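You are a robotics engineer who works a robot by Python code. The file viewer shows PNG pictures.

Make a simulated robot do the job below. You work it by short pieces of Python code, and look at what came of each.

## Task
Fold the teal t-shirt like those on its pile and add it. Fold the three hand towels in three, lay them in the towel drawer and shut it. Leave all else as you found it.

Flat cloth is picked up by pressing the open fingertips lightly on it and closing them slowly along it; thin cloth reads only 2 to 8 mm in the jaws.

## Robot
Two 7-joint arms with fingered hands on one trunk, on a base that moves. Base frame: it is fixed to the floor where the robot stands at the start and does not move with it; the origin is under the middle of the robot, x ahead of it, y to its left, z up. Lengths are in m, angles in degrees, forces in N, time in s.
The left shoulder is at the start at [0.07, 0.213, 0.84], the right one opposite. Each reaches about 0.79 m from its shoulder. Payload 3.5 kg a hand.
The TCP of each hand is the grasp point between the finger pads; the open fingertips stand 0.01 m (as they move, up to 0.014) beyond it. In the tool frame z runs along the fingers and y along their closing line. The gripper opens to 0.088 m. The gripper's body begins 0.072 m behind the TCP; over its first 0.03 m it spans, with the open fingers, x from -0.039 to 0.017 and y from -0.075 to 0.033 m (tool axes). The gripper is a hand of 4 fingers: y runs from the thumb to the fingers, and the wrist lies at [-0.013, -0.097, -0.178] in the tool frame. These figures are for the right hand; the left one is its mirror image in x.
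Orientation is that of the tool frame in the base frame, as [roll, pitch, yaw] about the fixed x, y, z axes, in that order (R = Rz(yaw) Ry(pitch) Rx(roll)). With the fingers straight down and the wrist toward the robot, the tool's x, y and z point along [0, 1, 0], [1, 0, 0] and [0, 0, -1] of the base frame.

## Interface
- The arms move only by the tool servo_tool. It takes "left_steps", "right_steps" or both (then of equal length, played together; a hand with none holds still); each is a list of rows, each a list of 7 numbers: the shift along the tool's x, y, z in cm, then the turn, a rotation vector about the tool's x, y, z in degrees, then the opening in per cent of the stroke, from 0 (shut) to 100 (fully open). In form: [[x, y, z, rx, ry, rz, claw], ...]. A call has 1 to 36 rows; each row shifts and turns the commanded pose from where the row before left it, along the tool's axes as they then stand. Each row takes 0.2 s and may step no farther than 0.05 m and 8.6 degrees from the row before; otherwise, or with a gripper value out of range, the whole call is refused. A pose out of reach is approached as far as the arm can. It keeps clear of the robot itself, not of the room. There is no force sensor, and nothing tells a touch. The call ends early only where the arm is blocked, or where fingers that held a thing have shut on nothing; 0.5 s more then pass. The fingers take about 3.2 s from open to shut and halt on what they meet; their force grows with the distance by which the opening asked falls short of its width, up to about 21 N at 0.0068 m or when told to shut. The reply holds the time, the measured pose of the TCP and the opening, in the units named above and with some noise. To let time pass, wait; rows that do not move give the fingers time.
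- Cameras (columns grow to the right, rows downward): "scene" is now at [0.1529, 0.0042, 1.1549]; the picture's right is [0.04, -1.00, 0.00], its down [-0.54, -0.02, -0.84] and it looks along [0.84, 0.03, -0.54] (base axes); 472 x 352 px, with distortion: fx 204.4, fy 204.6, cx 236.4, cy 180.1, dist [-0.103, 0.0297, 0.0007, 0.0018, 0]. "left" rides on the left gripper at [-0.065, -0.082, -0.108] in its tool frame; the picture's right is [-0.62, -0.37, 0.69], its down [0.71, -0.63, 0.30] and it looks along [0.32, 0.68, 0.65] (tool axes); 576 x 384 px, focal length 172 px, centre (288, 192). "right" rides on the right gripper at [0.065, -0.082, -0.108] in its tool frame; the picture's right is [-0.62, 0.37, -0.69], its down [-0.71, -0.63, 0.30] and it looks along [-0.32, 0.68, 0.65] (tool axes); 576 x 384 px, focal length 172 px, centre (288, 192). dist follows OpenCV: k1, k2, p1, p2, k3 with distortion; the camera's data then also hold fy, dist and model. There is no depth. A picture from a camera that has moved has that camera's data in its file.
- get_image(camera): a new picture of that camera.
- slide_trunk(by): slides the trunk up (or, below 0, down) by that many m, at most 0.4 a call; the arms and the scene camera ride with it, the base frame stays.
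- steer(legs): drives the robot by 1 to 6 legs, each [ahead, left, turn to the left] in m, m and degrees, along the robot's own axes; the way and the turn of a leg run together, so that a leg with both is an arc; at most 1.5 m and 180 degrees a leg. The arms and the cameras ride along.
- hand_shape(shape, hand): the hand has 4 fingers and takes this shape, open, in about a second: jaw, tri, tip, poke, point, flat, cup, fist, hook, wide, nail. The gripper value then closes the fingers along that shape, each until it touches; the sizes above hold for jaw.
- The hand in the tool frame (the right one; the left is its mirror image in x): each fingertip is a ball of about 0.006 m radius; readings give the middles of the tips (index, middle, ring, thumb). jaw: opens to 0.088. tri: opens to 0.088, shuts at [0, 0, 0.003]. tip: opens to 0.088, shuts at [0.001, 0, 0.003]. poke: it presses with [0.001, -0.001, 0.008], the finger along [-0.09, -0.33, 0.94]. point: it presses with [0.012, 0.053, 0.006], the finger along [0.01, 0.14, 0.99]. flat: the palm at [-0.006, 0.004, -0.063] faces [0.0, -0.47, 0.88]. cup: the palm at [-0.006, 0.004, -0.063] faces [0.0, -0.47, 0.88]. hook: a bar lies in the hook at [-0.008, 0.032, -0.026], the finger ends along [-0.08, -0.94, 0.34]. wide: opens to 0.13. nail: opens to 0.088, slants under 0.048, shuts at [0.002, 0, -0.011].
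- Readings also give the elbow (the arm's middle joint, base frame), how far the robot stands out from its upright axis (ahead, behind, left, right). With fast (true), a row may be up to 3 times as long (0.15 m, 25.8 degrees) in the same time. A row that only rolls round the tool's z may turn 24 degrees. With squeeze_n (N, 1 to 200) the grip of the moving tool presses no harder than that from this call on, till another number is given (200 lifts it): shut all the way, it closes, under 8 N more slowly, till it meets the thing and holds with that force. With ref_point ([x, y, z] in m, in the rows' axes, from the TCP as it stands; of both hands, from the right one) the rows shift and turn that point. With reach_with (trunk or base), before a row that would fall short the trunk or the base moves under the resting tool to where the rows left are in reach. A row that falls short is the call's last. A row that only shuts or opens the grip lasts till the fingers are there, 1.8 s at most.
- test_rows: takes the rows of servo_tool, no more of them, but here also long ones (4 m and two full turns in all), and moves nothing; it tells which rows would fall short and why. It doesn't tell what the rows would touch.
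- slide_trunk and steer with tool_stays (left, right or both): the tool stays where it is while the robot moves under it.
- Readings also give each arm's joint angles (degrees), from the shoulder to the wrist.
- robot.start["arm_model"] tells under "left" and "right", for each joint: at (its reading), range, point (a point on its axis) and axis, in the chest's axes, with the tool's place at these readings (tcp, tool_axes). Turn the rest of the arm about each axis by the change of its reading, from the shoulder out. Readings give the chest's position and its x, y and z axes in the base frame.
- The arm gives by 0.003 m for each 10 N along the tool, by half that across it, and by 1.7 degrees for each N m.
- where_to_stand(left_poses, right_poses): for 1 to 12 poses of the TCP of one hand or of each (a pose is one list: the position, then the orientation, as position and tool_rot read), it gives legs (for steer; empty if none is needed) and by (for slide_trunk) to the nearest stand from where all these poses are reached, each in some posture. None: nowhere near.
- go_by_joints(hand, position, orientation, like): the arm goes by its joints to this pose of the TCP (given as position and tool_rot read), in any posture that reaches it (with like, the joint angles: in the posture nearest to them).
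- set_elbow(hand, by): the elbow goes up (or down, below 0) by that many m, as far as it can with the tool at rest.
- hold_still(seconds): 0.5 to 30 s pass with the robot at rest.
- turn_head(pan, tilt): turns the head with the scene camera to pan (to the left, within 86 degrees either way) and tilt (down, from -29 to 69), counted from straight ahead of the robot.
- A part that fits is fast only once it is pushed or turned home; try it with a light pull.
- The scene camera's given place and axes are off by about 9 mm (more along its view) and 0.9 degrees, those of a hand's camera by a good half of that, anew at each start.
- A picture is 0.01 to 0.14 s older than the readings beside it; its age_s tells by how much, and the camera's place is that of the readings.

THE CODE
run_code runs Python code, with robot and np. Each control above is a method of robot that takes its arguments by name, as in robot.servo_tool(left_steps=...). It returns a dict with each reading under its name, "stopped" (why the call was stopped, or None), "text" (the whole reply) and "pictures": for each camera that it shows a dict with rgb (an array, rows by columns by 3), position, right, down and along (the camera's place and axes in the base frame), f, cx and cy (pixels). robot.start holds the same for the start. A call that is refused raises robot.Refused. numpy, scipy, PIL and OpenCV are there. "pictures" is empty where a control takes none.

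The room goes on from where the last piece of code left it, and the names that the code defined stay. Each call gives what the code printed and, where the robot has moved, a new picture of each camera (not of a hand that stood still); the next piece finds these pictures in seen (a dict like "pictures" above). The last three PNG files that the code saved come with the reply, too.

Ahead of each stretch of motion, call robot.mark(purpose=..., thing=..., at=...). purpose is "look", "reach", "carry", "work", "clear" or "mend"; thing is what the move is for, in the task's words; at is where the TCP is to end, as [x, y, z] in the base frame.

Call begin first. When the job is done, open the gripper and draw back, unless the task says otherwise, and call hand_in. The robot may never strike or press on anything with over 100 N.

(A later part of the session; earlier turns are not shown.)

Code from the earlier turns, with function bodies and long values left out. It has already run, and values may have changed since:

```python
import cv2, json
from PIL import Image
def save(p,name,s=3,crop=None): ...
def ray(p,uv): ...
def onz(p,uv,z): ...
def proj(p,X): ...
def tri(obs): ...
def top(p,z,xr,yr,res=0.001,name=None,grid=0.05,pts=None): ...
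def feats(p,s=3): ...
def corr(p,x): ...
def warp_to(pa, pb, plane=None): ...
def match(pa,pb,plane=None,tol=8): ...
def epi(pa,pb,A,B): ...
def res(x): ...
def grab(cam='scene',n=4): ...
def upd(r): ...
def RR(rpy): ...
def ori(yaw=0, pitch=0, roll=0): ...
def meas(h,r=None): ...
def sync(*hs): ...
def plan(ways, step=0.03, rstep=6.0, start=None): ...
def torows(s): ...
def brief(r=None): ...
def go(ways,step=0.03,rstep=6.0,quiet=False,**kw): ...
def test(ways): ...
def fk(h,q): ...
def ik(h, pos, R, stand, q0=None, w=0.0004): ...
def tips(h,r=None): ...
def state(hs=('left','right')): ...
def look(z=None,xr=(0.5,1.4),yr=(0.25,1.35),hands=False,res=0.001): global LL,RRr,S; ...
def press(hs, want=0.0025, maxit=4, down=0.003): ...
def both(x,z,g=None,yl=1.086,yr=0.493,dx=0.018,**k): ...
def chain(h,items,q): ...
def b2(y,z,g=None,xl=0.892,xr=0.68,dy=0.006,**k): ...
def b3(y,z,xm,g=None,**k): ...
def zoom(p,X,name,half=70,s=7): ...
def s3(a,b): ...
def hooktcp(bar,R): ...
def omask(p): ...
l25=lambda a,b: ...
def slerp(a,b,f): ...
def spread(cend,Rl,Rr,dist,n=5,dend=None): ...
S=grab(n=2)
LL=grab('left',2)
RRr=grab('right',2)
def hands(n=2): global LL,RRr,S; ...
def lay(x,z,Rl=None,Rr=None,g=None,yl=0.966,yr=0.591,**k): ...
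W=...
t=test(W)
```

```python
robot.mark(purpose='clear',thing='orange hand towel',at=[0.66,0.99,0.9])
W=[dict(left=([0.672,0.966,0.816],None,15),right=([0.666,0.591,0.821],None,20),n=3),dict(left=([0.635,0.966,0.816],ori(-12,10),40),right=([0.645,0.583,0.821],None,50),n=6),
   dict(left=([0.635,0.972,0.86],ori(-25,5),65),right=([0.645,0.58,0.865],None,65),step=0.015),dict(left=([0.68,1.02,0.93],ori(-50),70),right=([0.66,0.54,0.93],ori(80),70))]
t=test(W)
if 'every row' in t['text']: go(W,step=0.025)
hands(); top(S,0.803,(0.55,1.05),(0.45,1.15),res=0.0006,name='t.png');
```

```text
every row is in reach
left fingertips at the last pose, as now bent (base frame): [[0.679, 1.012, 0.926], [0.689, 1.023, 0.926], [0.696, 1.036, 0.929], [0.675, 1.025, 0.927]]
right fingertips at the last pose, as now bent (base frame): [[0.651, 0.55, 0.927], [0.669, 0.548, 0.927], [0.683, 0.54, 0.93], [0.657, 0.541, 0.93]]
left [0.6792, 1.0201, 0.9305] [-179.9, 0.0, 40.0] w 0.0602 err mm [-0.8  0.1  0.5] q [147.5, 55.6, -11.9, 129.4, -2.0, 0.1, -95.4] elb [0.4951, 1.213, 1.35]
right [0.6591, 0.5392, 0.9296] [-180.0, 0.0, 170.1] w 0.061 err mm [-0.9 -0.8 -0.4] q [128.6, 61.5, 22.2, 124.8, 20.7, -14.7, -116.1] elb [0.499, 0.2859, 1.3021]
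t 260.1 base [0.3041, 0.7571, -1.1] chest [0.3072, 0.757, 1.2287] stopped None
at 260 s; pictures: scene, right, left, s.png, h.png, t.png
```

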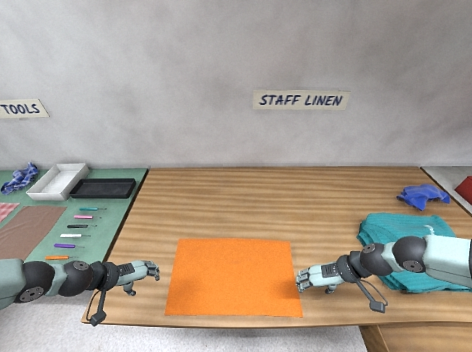

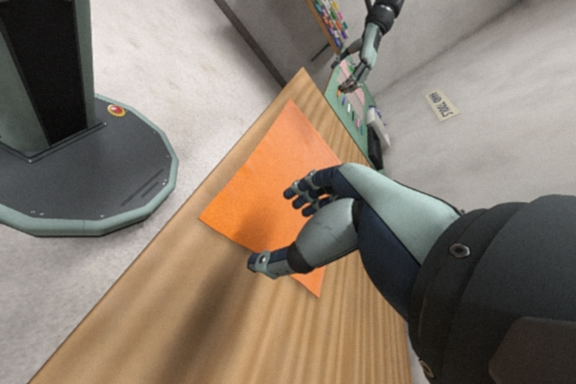

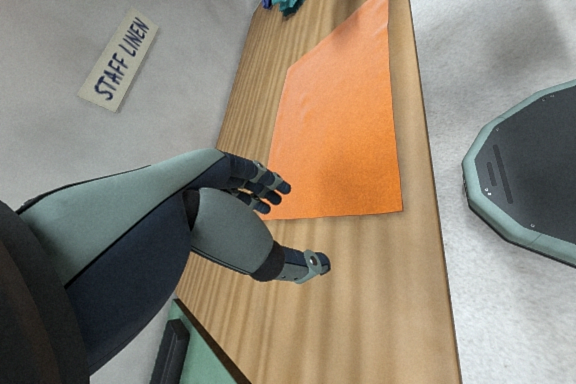

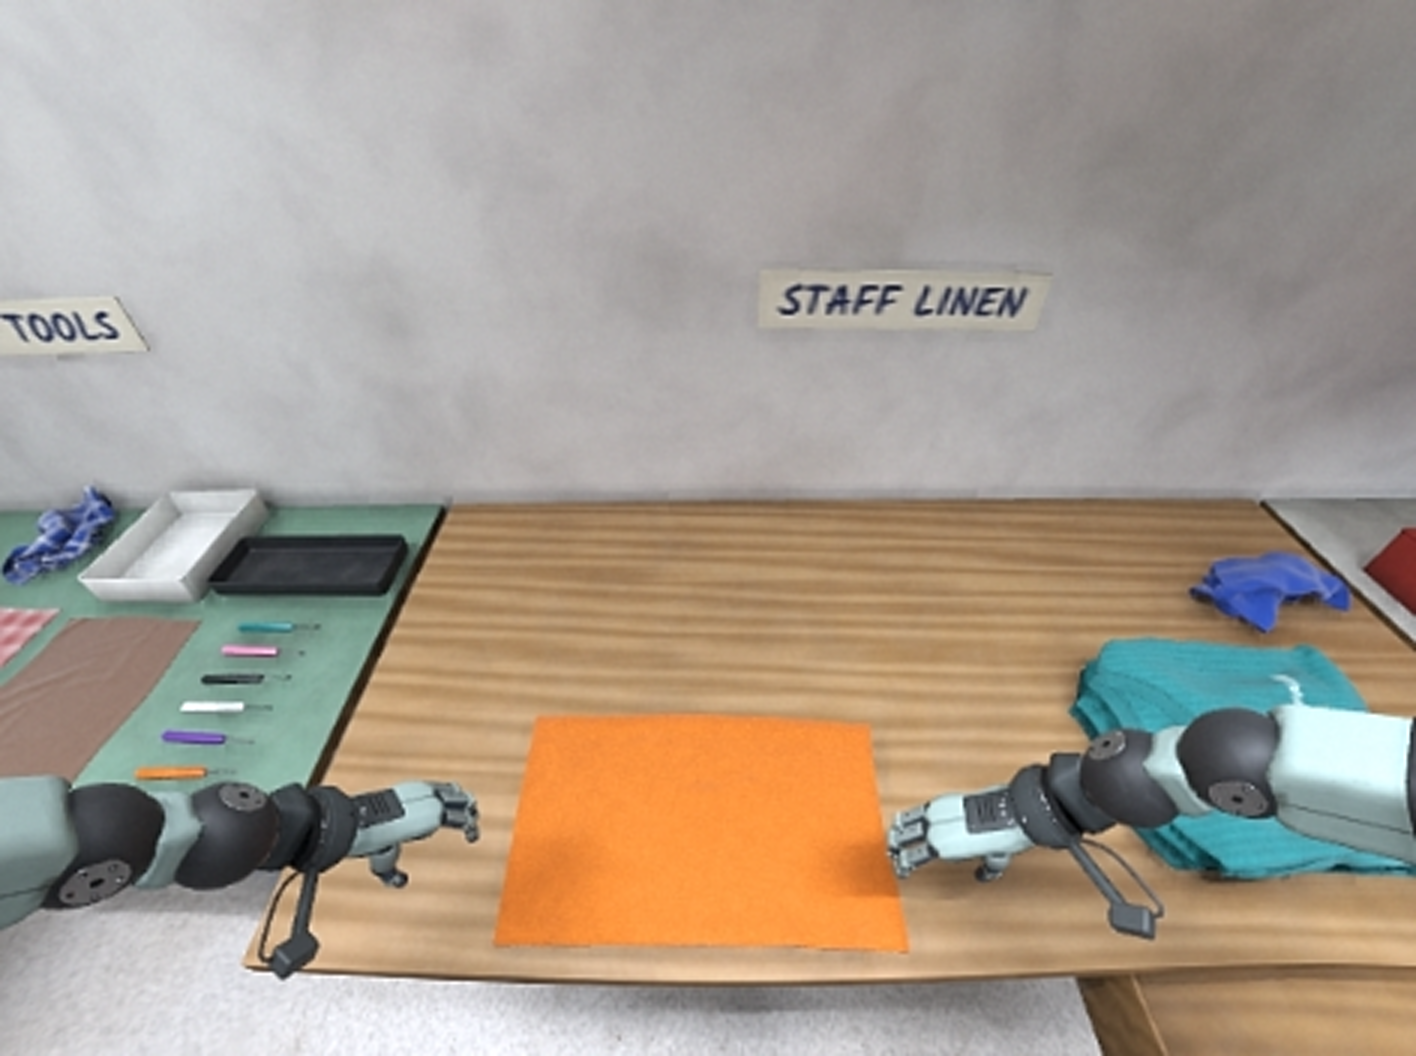

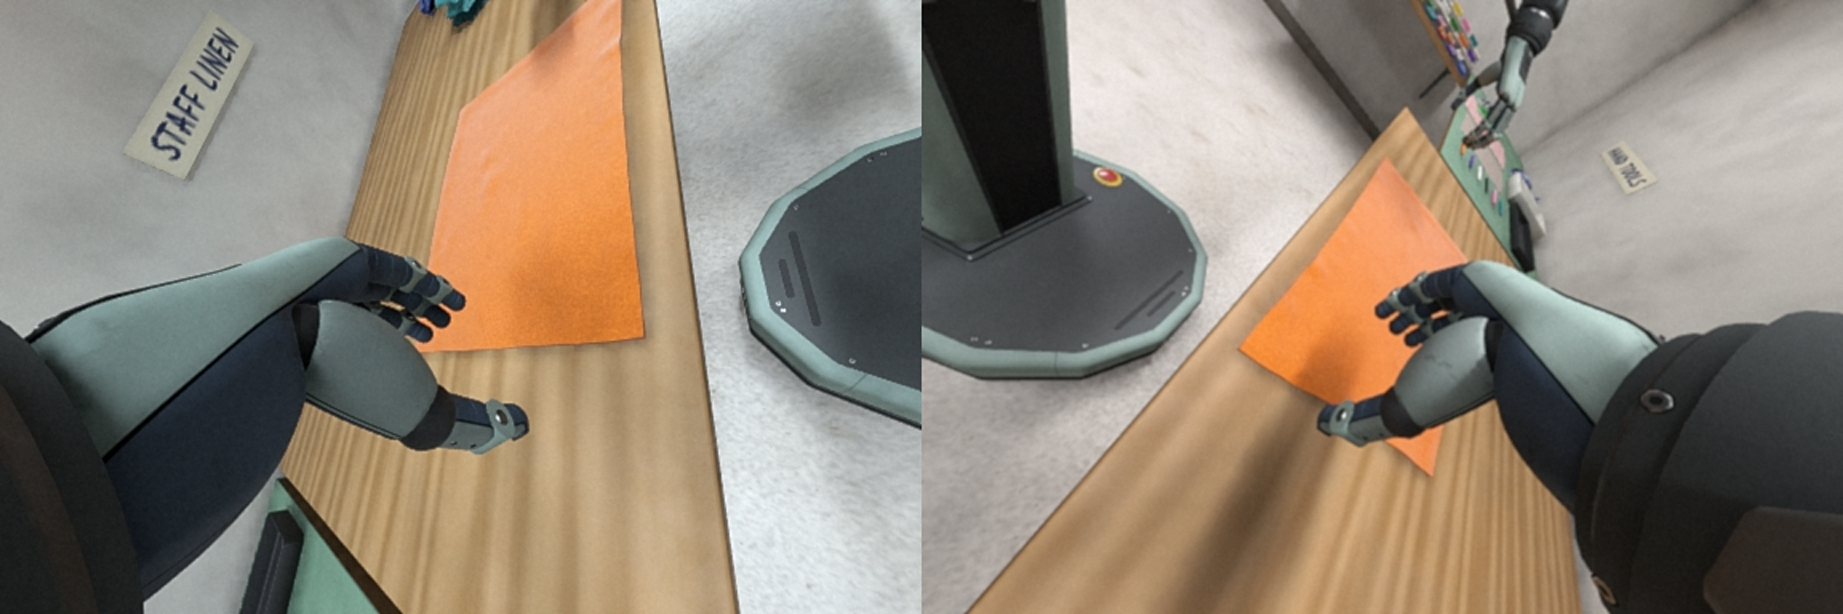

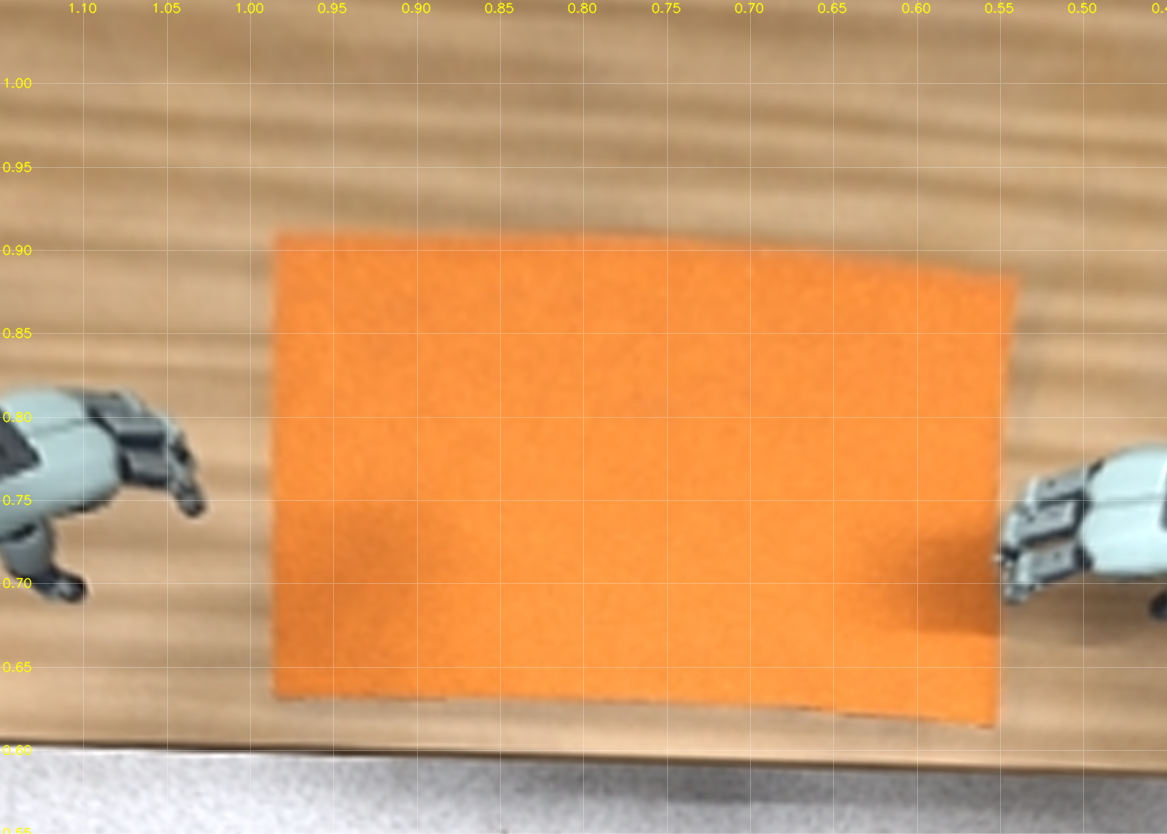

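```python
upd(robot.turn_head(pan=0,tilt=55)); sync()
robot.mark(purpose='reach',thing='orange hand towel',at=[0.868,0.683,0.81])
OL=ori(-92);OR=ori(88)
def b2(y,z,g=None,xl=0.868,xr=0.653,dy=0.008,Rl=None,Rr=None,**k): return dict(left=([xl,y,z],Rl,g),right=([xr,y+dy,z+0.003],Rr,g),**k)
W=[dict(left=([0.83,0.80,0.91],ori(-80),70),right=([0.655,0.65,0.89],OR,70)),b2(0.683,0.84,70,Rl=OL,Rr=OR),b2(0.683,0.82,step=0.01),b2(0.683,0.809,step=0.006)]
t=test(W+[b2(0.71,1.09),b2(0.86,0.92),b2(0.72,0.83)])
if 'every row' in t['text']:
    go(W); press(['left','right'])
    robot.mark(purpose='work',thing='orange hand towel',at=[0.868,0.725,0.825])
    go([dict(left=(None,None,0),right=(None,None,0),n=12)],quiet=True); state()
    hands(); top(S,0.803,(0.55,1.05),(0.45,1.15),res=0.0006,name='t.png');
```

```text
every row is in reach
left fingertips at the last pose, as now bent (base frame): [[0.862, 0.684, 0.827], [0.876, 0.682, 0.826], [0.89, 0.682, 0.829], [0.869, 0.757, 0.827]]
right fingertips at the last pose, as now bent (base frame): [[0.65, 0.766, 0.83], [0.665, 0.765, 0.83], [0.678, 0.765, 0.833], [0.652, 0.692, 0.83]]
left [0.8693, 0.6814, 0.8097] [-180.0, 0.1, -2.1] w 0.0613 err mm [ 1.3 -1.6  0.7] q [74.9, -11.4, 31.0, 23.0, -6.4, -48.4, -84.3] elb [0.647, 0.89, 1.128]
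right [0.653, 0.6908, 0.8129] [179.9, 0.0, 177.9] w 0.061 err mm [ 0.  -0.2  0.9] q [93.4, 29.6, 37.4, 112.5, 4.7, 3.4, -110.1] elb [0.6341, 0.4071, 1.2189]
t 265.3 base [0.3041, 0.7571, -1.1] chest [0.3086, 0.7563, 1.2259] stopped None
left cmd z 0.8060 err [ 1.7 -1.9  3.2] rot [-0.2  0.1  0.1] tipz [0.8055 0.8062 0.8081 0.806 ] w 0.0619
right cmd z 0.8090 err [-0.1 -0.1  2.8] rot [-0.3 -0.2  0.2] tipz [0.808  0.8078 0.8122 0.8087] w 0.0627
left cmd z 0.8060 err [ 1.6 -2.3  3. ] rot [-0.1 -0.   0.1] tipz [0.8058 0.8059 0.8093 0.8089] w 0.0098
right cmd z 0.8090 err [-0.2  0.2  2.6] rot [-0.3 -0.1  0.1] tipz [0.8083 0.8095 0.8112 0.8113] w 0.0104
at 273 s; pictures: scene, right, left, s.png, h.png, t.png
```

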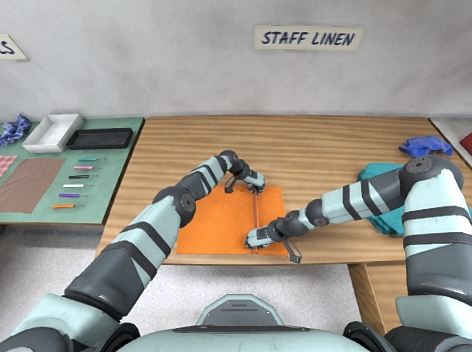

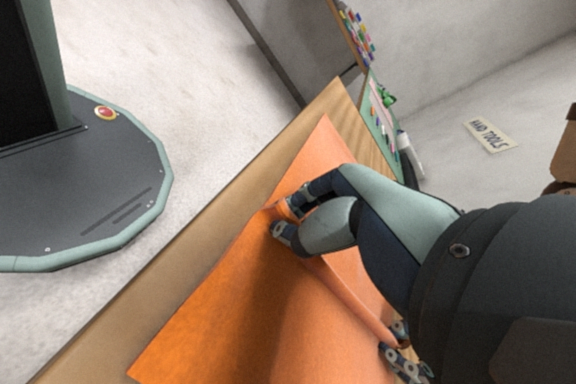

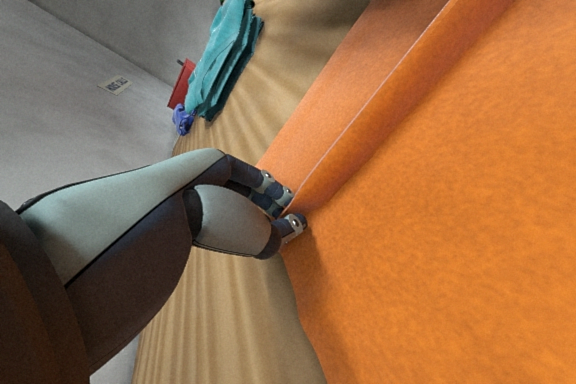

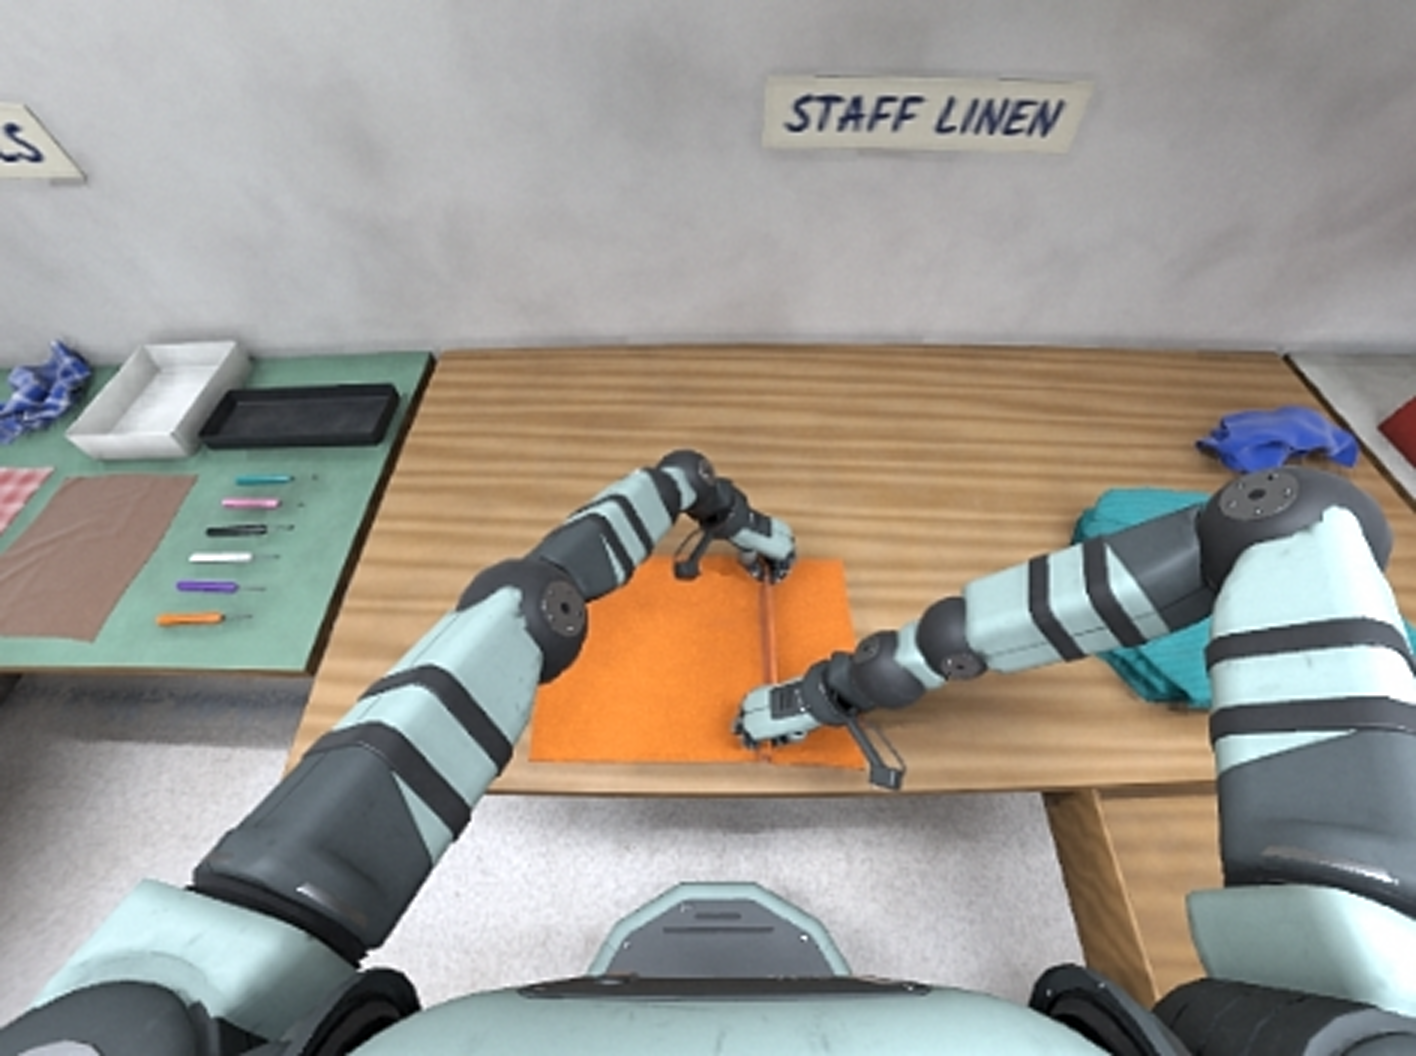

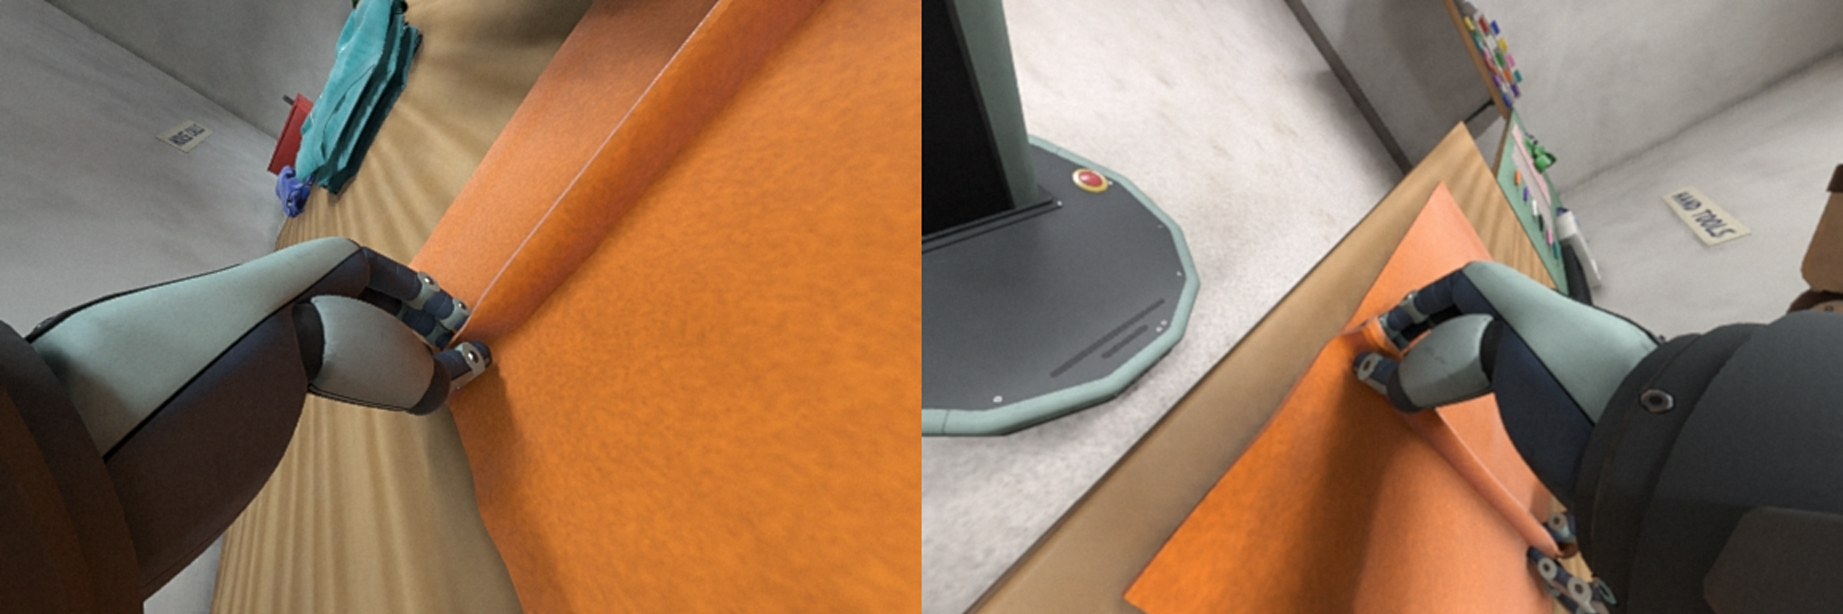

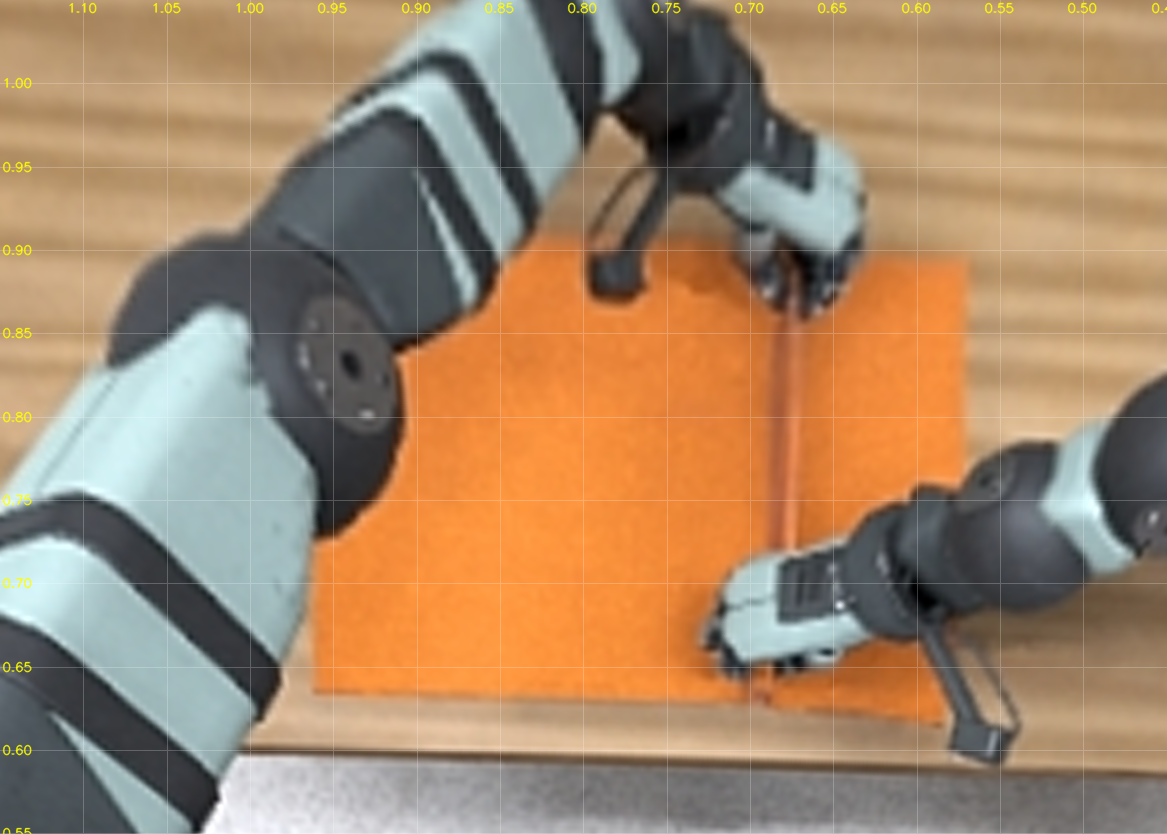

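```python
def f2(y,z,g=None,**k): return b2(y,z,g,xl=0.873,xr=0.658,dy=0.006,**k)
go([b2(0.684,0.83,step=0.01),f2(0.70,0.95),f2(0.685,1.092)],step=0.022,quiet=True)
hands(1)
Image.open('s.png').crop((400,250,1100,900)).resize((1050,975)).save('a.png')
go([f2(0.70,1.078,step=0.012),f2(0.73,1.055),f2(0.85,0.937),f2(0.85,0.922,step=0.008)],step=0.018)
hands(2); top(S,0.803,(0.55,1.05),(0.45,1.15),res=0.0006,name='t.png');
```

```text
left [0.8732, 0.8498, 0.9228] [-179.9, 0.2, -2.0] w 0.0062 err mm [ 0.2 -0.2  0.8] q [105.8, 12.8, 18.2, 65.8, -21.9, -43.5, -82.4] elb [0.6659, 1.0191, 1.28]
right [0.6587, 0.8565, 0.9254] [-180.0, 0.0, 177.9] w 0.0059 err mm [0.7 0.5 0.4] q [107.7, 3.7, 52.2, 110.0, 14.2, 3.7, -76.5] elb [0.6581, 0.5411, 1.3008]
t 282.6 base [0.3041, 0.7571, -1.1] chest [0.3094, 0.7577, 1.2278] stopped None
at 283 s; pictures: scene, right, left, s.png, h.png, t.png
```

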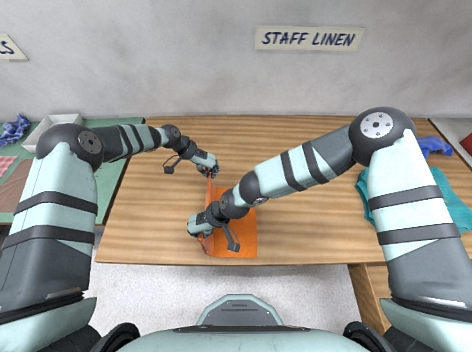

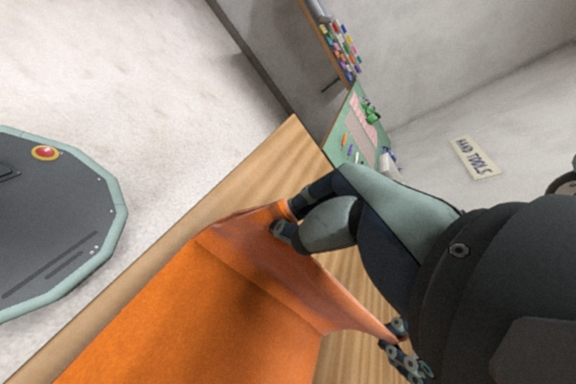

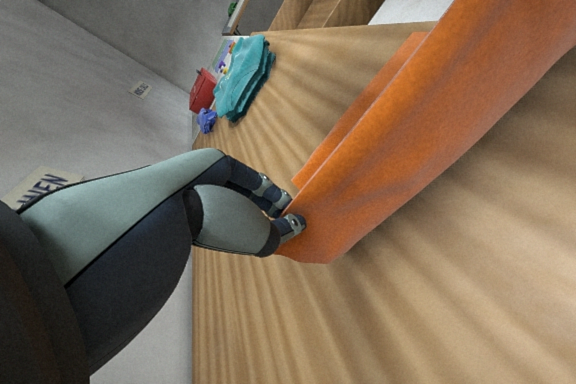

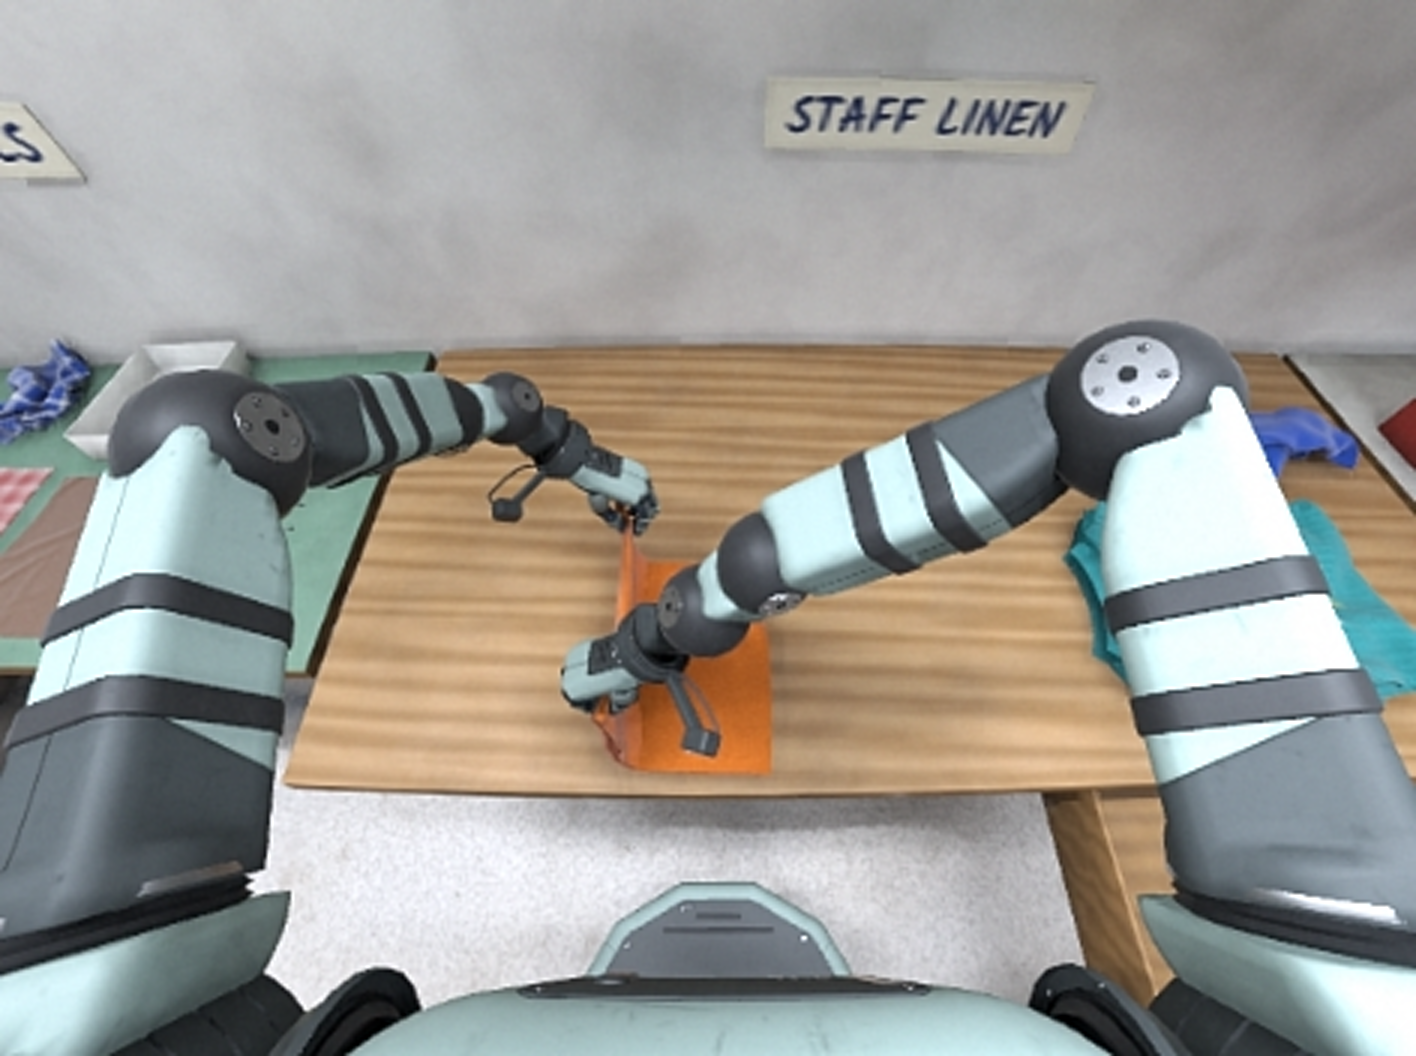

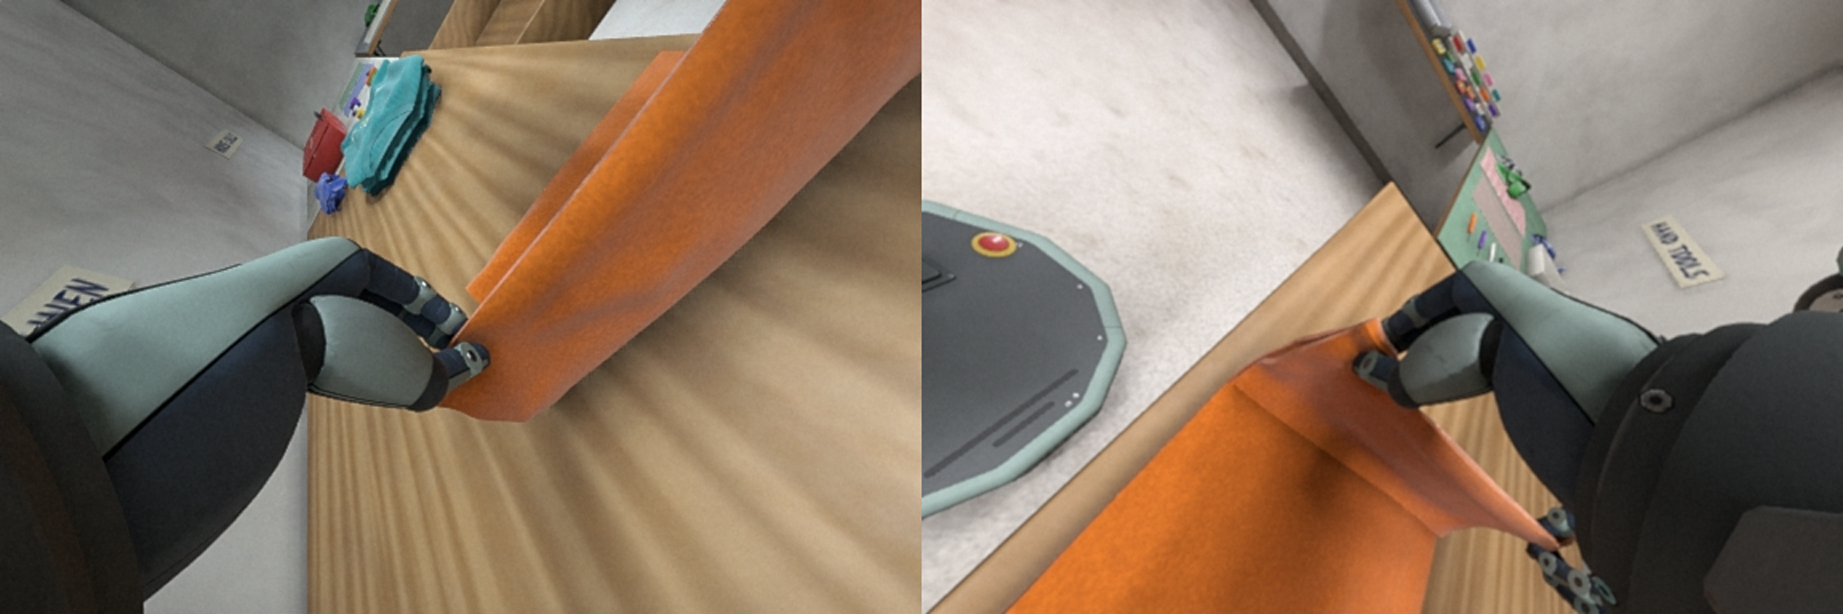

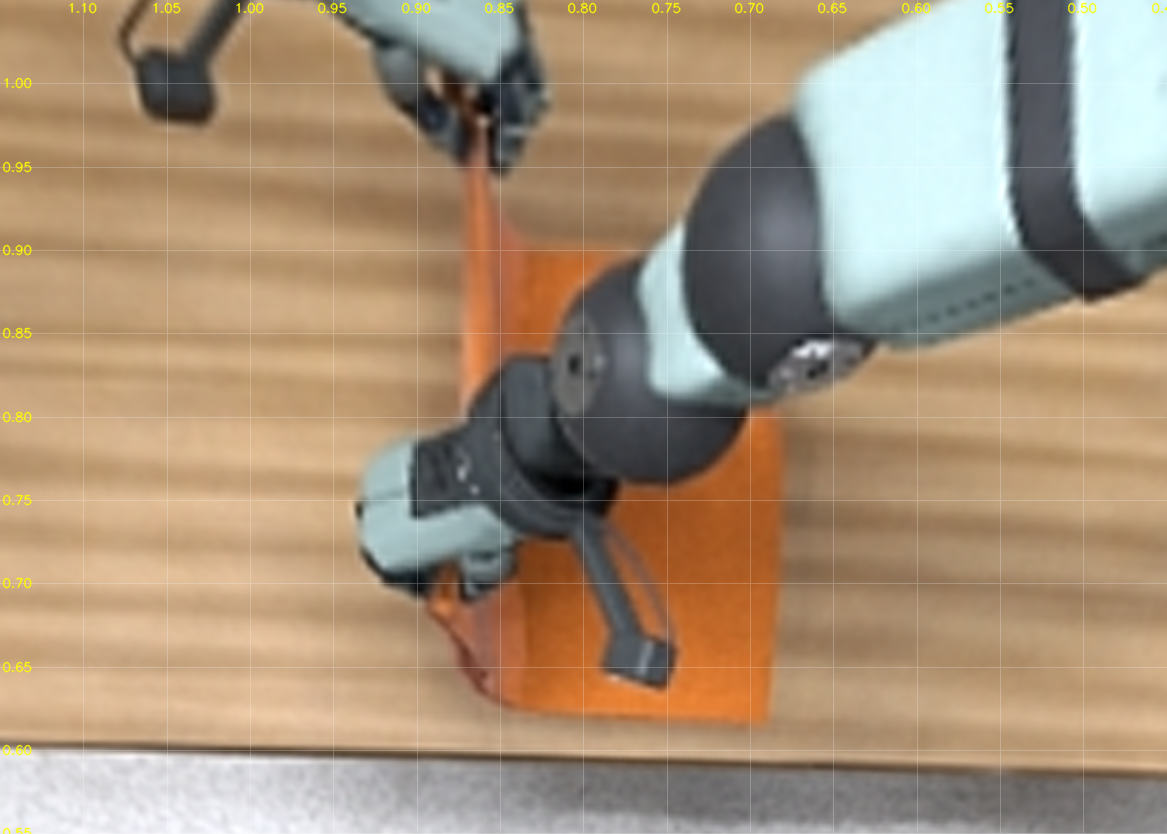

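```python
def f3(y,z,g=None,**k): return b2(y,z,g,xl=0.866,xr=0.651,dy=0.013,**k)
go([b2(0.81,0.905,xl=0.871,xr=0.656,dy=0.008),f3(0.735,0.853),f3(0.702,0.832,step=0.012)],step=0.016)
hands(2); top(S,0.812,(0.55,1.05),(0.45,1.15),res=0.0006,name='t.png');
```

```text
left [0.8666, 0.7022, 0.8321] [-179.9, 0.2, -2.1] w 0.0062 err mm [0.6 0.2 0.1] q [85.0, -6.5, 24.8, 40.5, -15.4, -40.9, -76.8] elb [0.6658, 0.9168, 1.1749]
right [0.6527, 0.7167, 0.8348] [-180.0, 0.0, 177.9] w 0.0059 err mm [ 1.7  1.7 -0.2] q [98.7, 23.0, 34.8, 114.9, 1.8, 5.3, -102.5] elb [0.6471, 0.4369, 1.2459]
t 286.3 base [0.3041, 0.7571, -1.1] chest [0.3093, 0.7564, 1.2269] stopped None
at 286 s; pictures: scene, right, left, s.png, h.png, t.png
```

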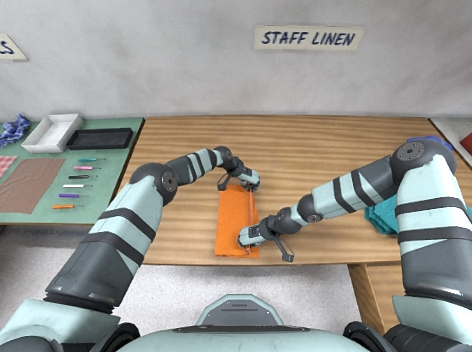

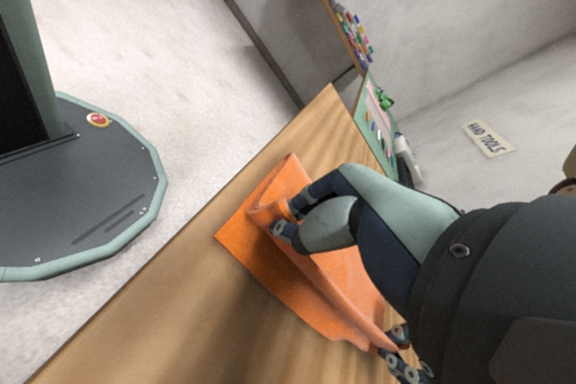

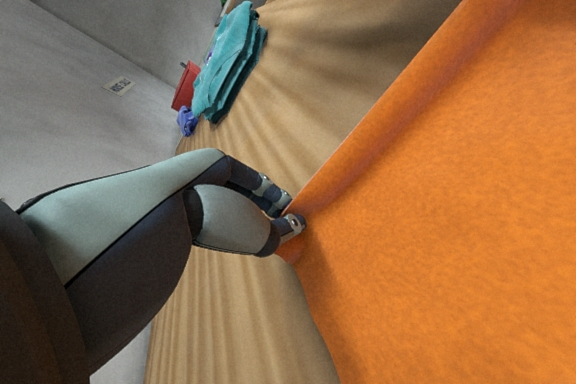

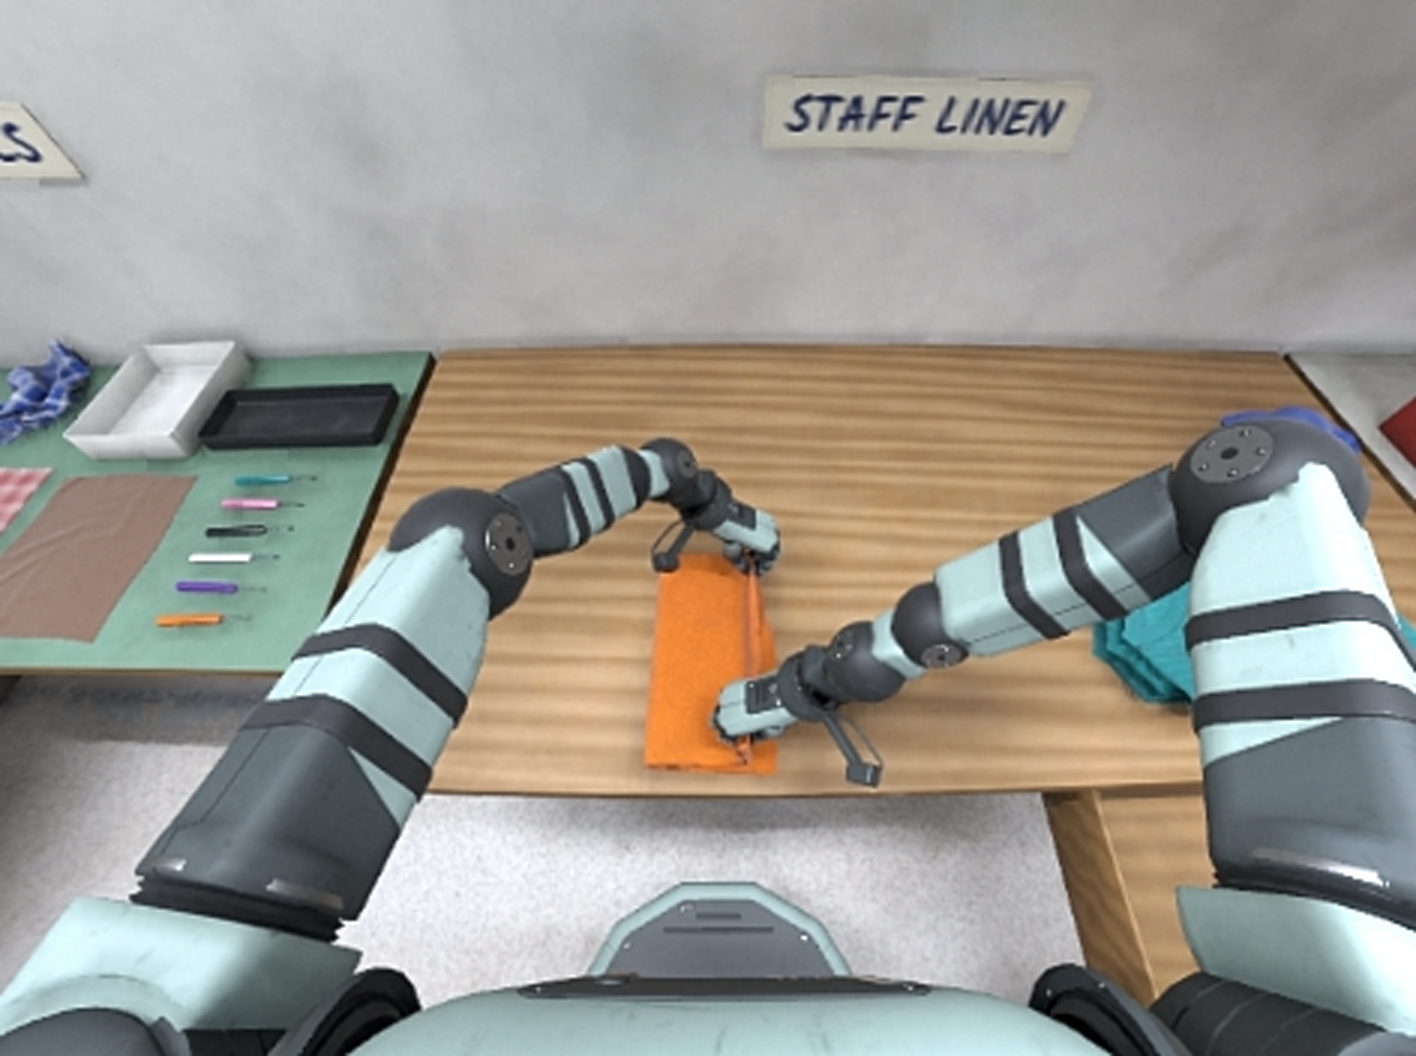

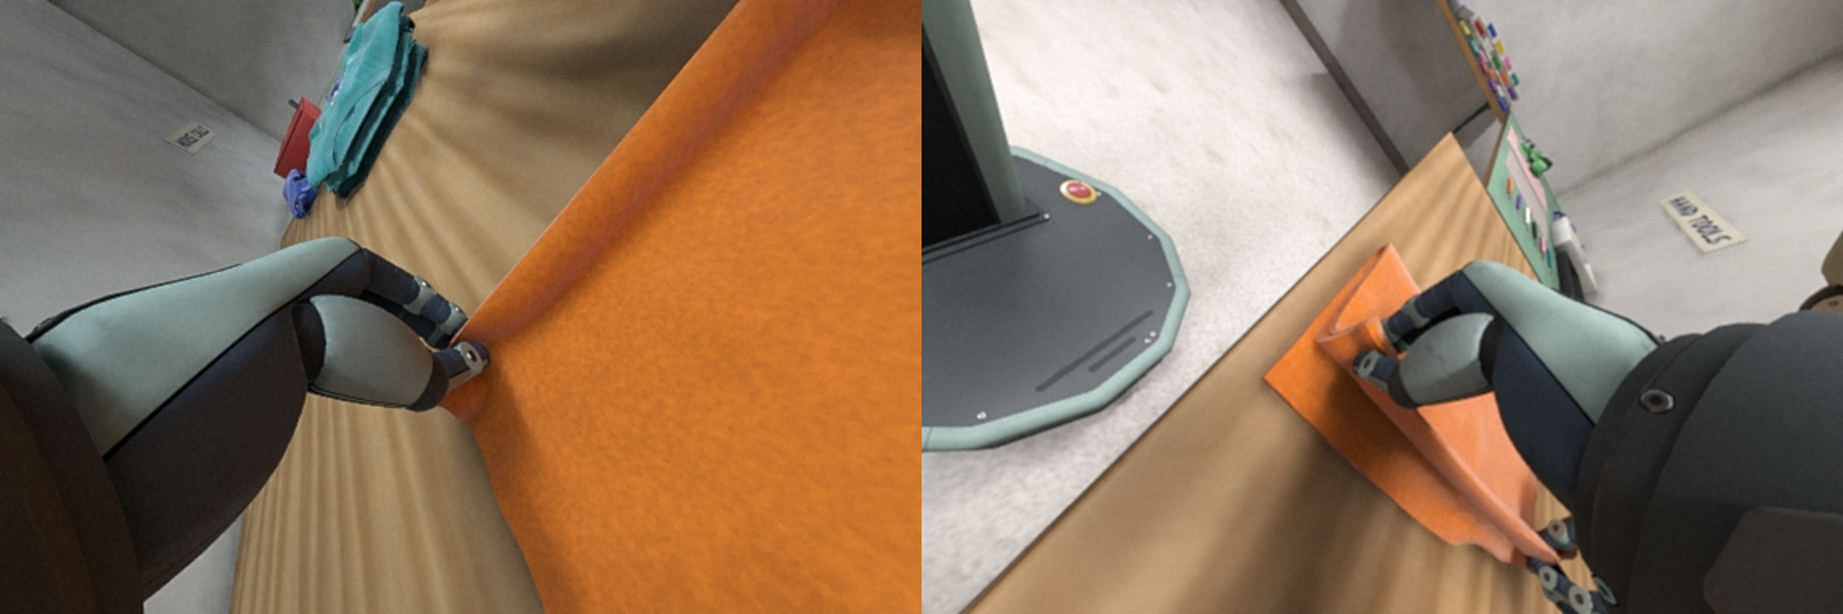

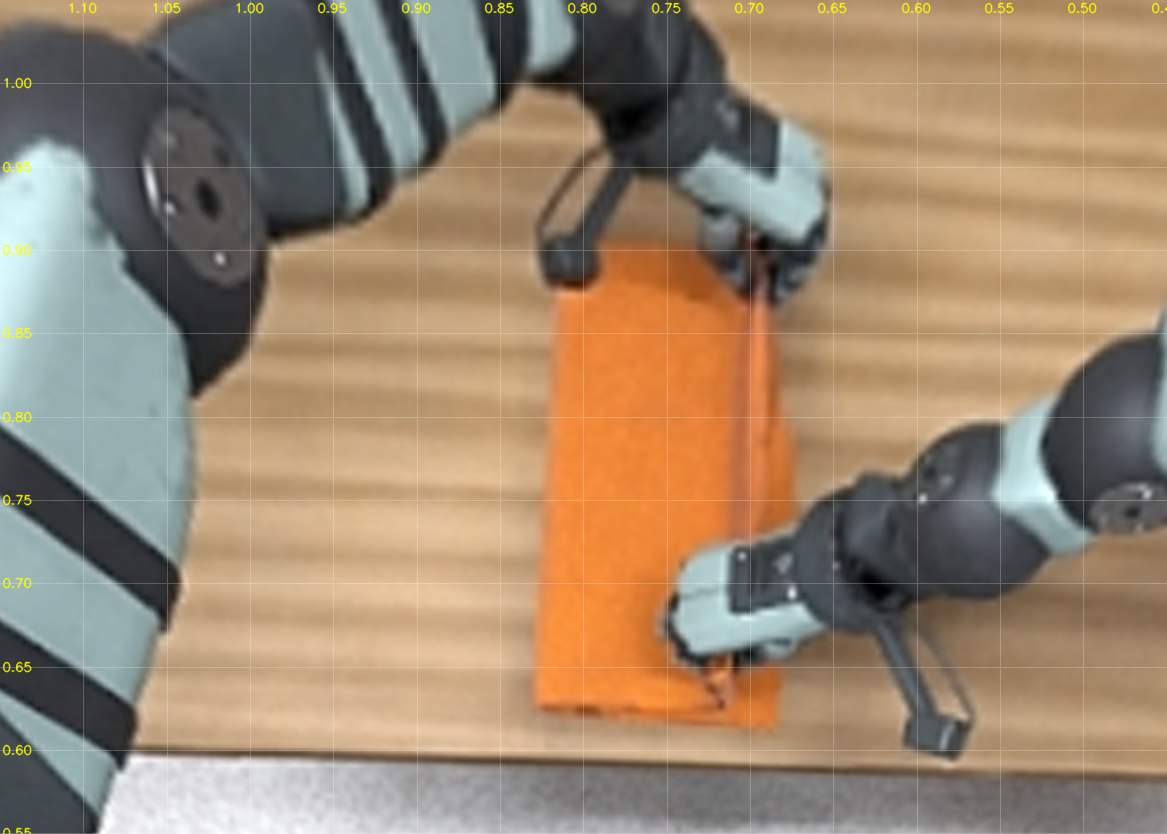

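```python
robot.mark(purpose='clear',thing='orange hand towel',at=[0.866,0.70,0.88])
go([f3(0.698,0.826,step=0.01),f3(0.678,0.826,55,n=7),f3(0.678,0.865,80,step=0.013),f3(0.70,0.89,100)])
hands(3); top(S,0.812,(0.55,1.0),(0.55,0.95),res=0.0005,name='t.png');
```

```text
left [0.8663, 0.7003, 0.8898] [-179.9, 0.2, -2.0] w 0.0756 err mm [ 0.3  0.3 -0.2] q [96.1, -4.9, 24.7, 52.5, -16.3, -38.8, -73.3] elb [0.672, 0.9258, 1.2343]
right [0.6526, 0.7138, 0.893] [180.0, 0.0, 177.8] w 0.075 err mm [1.6 0.8 0. ] q [108.6, 25.9, 36.7, 122.2, 6.1, 3.2, -97.2] elb [0.634, 0.4241, 1.2939]
t 289.5 base [0.3041, 0.7571, -1.2] chest [0.3096, 0.7559, 1.2287] stopped None
at 290 s; pictures: scene, right, left, s.png, h.png, t.png
```

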